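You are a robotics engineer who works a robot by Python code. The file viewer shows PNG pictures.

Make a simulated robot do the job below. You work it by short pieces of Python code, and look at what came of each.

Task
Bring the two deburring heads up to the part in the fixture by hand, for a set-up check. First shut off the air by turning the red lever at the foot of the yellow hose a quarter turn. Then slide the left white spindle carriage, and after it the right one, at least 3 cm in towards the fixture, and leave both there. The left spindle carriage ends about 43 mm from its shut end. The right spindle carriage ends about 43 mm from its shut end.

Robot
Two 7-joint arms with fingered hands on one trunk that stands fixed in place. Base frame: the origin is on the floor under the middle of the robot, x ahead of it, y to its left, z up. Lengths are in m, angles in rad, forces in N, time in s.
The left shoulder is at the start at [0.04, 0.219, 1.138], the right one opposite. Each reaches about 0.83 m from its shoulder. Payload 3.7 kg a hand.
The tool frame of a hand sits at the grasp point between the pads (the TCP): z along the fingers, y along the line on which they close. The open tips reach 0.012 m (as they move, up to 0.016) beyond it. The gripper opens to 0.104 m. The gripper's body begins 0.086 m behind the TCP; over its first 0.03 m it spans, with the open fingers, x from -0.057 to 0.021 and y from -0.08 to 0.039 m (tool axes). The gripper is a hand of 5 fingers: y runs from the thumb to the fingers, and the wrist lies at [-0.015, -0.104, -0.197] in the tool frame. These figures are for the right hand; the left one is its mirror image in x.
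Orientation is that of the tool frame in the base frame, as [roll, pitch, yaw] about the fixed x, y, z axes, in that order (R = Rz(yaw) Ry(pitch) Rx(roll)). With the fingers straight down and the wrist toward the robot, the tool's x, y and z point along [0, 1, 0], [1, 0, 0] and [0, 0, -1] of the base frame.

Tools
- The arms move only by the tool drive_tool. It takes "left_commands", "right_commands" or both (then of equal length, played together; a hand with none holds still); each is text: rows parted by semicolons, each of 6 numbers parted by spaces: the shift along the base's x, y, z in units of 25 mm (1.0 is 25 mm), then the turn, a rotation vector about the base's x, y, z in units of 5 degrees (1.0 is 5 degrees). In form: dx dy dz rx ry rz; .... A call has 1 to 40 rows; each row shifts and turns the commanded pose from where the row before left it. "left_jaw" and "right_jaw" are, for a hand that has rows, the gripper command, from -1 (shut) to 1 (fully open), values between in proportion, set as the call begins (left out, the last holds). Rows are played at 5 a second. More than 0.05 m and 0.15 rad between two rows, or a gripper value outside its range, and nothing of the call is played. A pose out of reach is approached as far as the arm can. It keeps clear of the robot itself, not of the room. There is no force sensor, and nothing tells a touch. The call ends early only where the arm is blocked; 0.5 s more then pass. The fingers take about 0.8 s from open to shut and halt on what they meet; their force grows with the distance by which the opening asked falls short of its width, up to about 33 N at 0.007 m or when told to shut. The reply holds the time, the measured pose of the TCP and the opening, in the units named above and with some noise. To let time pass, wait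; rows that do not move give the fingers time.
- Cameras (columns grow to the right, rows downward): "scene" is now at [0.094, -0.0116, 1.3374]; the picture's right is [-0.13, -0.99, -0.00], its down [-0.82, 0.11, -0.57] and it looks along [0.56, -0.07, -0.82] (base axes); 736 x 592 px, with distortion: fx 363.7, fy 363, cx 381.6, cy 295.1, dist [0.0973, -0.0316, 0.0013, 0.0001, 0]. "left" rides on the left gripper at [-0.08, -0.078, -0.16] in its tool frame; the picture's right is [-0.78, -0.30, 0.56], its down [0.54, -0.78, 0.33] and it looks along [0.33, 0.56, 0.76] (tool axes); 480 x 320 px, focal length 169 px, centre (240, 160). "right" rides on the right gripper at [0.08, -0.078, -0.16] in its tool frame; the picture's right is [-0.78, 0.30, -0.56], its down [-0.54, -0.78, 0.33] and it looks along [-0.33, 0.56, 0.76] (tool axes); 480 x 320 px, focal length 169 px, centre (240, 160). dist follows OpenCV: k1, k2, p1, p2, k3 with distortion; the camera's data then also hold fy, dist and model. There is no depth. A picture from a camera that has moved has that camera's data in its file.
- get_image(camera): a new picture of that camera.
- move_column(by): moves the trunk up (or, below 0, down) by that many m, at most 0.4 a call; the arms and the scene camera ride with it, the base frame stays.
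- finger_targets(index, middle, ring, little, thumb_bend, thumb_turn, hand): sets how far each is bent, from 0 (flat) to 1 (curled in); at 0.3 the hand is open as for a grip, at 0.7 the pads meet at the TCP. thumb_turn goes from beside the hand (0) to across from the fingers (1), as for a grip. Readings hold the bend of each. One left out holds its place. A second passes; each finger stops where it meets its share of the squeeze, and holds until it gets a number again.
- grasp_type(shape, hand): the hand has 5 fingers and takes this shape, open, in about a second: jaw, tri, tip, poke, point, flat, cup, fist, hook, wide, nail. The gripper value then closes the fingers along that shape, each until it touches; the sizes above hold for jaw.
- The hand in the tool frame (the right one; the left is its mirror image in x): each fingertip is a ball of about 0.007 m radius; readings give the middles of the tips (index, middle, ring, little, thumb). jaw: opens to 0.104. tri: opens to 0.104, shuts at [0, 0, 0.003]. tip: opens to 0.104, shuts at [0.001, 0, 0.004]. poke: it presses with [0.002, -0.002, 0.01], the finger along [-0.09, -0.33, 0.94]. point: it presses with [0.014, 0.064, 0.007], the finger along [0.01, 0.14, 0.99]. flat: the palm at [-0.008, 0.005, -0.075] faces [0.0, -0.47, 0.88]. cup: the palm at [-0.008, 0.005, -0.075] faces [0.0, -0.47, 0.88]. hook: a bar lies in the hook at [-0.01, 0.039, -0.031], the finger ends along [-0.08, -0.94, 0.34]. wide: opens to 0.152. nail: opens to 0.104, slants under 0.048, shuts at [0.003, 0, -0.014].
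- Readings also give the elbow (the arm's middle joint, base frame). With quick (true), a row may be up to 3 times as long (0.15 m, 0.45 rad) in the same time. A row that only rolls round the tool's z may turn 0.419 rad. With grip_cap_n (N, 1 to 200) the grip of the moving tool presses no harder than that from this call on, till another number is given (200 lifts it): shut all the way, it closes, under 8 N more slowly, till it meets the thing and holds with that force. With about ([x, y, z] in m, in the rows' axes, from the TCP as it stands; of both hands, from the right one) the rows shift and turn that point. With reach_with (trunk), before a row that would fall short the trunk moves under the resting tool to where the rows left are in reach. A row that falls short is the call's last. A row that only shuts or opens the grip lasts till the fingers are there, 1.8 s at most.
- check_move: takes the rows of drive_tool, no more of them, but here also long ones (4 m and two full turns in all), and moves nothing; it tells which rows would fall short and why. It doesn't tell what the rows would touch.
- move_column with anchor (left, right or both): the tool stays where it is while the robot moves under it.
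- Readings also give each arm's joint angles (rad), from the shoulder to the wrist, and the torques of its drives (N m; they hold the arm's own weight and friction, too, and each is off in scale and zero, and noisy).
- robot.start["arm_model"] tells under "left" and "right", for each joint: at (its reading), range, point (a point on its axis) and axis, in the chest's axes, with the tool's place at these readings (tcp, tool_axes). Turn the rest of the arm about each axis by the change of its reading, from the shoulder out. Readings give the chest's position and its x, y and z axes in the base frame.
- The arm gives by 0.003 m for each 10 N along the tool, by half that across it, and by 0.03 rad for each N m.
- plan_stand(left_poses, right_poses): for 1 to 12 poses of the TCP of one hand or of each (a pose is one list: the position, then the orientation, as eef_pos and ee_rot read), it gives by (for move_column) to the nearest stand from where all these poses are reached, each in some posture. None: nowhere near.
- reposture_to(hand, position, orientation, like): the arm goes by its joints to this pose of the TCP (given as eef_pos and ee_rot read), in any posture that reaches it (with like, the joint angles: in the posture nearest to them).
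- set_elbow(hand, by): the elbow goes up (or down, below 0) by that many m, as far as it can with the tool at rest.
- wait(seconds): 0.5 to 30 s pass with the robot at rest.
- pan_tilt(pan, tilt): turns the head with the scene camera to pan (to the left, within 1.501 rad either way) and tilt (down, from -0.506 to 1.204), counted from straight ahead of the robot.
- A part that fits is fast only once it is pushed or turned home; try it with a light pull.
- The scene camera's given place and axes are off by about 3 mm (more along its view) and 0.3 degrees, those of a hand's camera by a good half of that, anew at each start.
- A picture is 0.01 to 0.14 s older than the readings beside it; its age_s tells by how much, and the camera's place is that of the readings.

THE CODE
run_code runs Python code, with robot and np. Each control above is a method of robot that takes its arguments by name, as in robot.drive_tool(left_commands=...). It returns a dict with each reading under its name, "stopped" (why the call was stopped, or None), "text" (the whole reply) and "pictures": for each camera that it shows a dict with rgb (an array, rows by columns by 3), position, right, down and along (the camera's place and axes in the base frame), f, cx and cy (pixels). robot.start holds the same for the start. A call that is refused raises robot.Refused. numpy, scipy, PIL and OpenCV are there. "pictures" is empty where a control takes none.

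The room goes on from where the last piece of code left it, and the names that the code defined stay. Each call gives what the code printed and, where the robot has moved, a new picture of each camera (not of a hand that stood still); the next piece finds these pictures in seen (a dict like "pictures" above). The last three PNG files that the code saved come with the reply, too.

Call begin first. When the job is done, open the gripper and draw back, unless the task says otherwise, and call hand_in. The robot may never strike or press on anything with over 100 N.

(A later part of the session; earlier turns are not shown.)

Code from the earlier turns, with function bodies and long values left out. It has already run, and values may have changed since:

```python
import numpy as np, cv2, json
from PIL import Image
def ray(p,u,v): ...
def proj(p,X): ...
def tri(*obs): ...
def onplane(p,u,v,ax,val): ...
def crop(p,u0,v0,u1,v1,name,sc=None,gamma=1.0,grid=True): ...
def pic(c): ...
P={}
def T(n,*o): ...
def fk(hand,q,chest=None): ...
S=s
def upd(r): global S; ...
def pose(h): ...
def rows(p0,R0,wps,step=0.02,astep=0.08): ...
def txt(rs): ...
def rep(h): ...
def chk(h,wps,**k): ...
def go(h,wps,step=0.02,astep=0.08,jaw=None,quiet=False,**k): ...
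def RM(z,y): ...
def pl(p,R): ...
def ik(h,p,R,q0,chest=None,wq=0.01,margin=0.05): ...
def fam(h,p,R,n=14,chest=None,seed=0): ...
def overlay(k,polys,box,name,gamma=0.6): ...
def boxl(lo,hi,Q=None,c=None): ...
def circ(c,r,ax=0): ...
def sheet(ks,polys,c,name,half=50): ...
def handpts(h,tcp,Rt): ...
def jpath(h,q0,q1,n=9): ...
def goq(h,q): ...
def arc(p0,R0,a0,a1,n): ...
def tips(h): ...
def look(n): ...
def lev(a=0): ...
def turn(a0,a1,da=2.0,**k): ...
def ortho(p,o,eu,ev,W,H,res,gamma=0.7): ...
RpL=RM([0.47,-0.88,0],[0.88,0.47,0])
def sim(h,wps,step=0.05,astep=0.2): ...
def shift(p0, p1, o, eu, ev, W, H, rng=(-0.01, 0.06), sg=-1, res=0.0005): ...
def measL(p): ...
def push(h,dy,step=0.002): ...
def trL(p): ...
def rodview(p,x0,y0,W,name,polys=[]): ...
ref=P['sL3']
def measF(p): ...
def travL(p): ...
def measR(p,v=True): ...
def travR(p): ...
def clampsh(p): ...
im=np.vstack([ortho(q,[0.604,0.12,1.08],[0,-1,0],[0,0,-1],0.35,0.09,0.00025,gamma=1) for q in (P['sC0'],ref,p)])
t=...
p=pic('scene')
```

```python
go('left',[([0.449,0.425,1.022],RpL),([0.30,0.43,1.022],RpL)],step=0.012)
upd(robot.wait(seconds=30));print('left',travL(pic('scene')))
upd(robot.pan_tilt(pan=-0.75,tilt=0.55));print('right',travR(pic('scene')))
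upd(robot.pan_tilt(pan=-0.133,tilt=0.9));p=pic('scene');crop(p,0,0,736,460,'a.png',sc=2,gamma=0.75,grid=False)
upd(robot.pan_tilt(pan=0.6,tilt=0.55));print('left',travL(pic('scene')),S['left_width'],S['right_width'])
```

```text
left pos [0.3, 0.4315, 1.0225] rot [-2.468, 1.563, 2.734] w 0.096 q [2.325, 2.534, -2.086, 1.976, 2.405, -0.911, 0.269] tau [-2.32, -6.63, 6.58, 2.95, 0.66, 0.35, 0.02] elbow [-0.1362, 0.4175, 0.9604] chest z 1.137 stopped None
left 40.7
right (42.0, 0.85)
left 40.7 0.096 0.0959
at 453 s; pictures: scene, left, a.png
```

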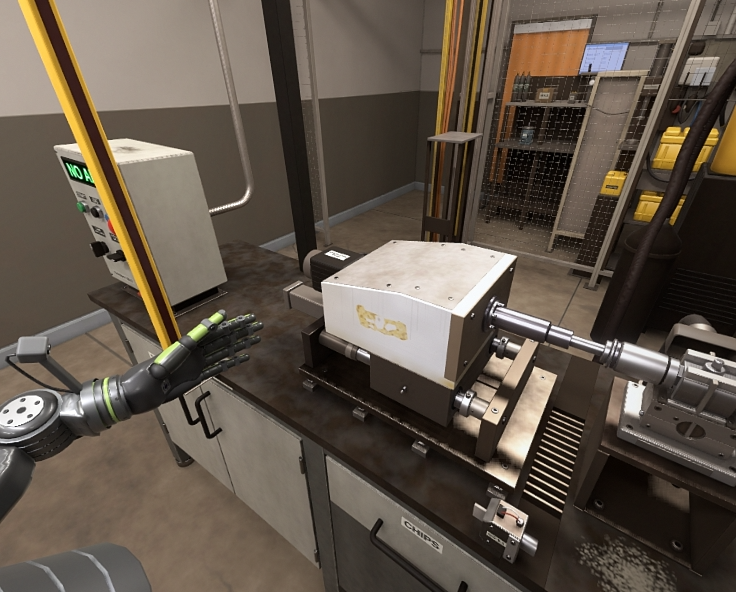

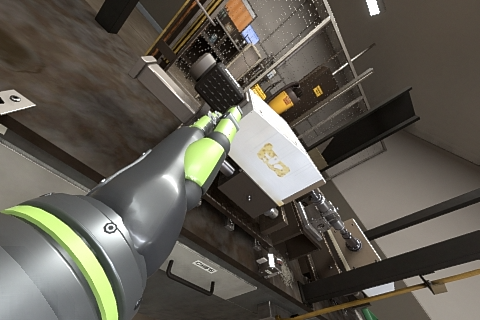

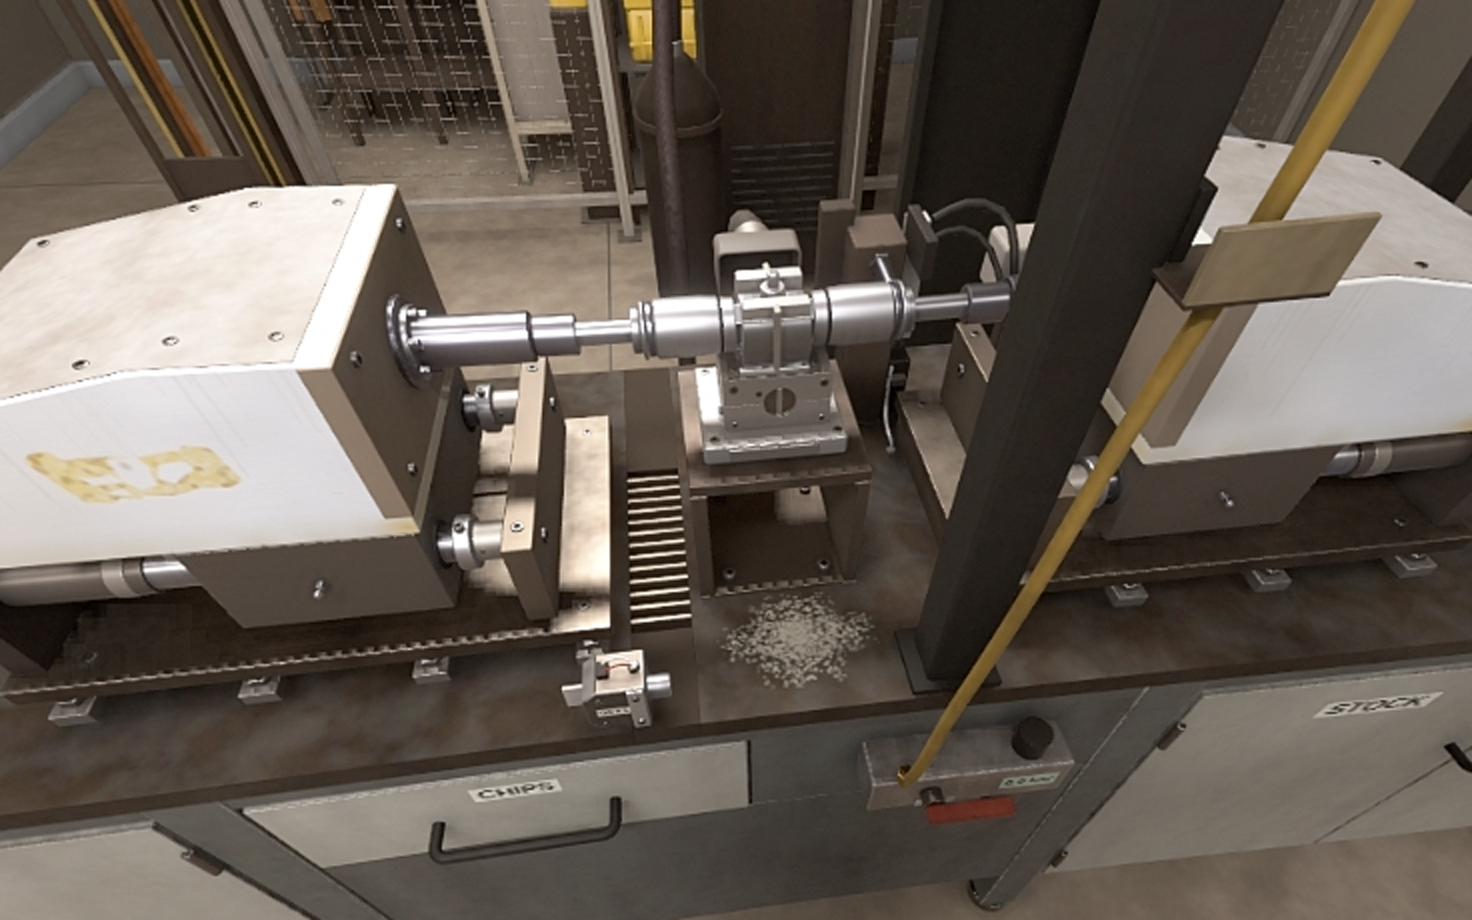

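```python
upd(robot.wait(seconds=20));print('left',travL(pic('scene')))
upd(robot.pan_tilt(pan=-0.75,tilt=0.55));print('right',travR(pic('scene')))
```

```text
left 40.7
right (41.9, 0.85)
at 475 s; pictures: scene
```

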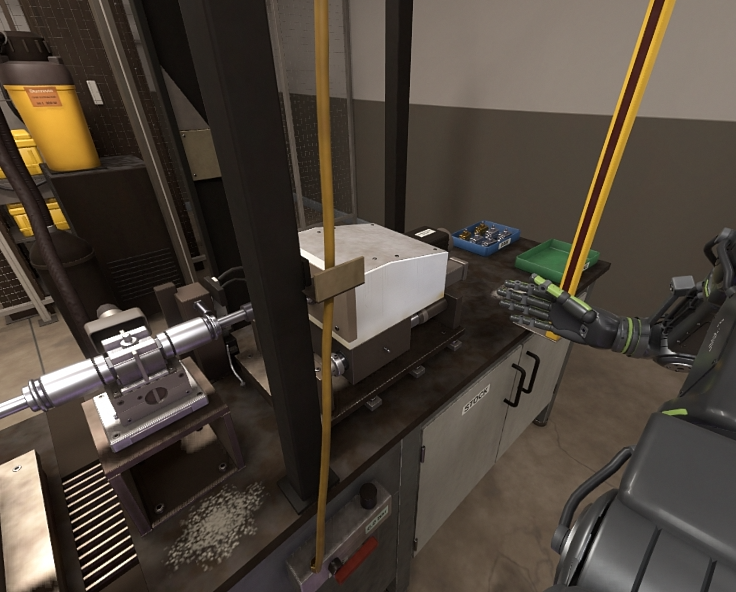

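Request:
hand_in()

```text
Handed in.
```

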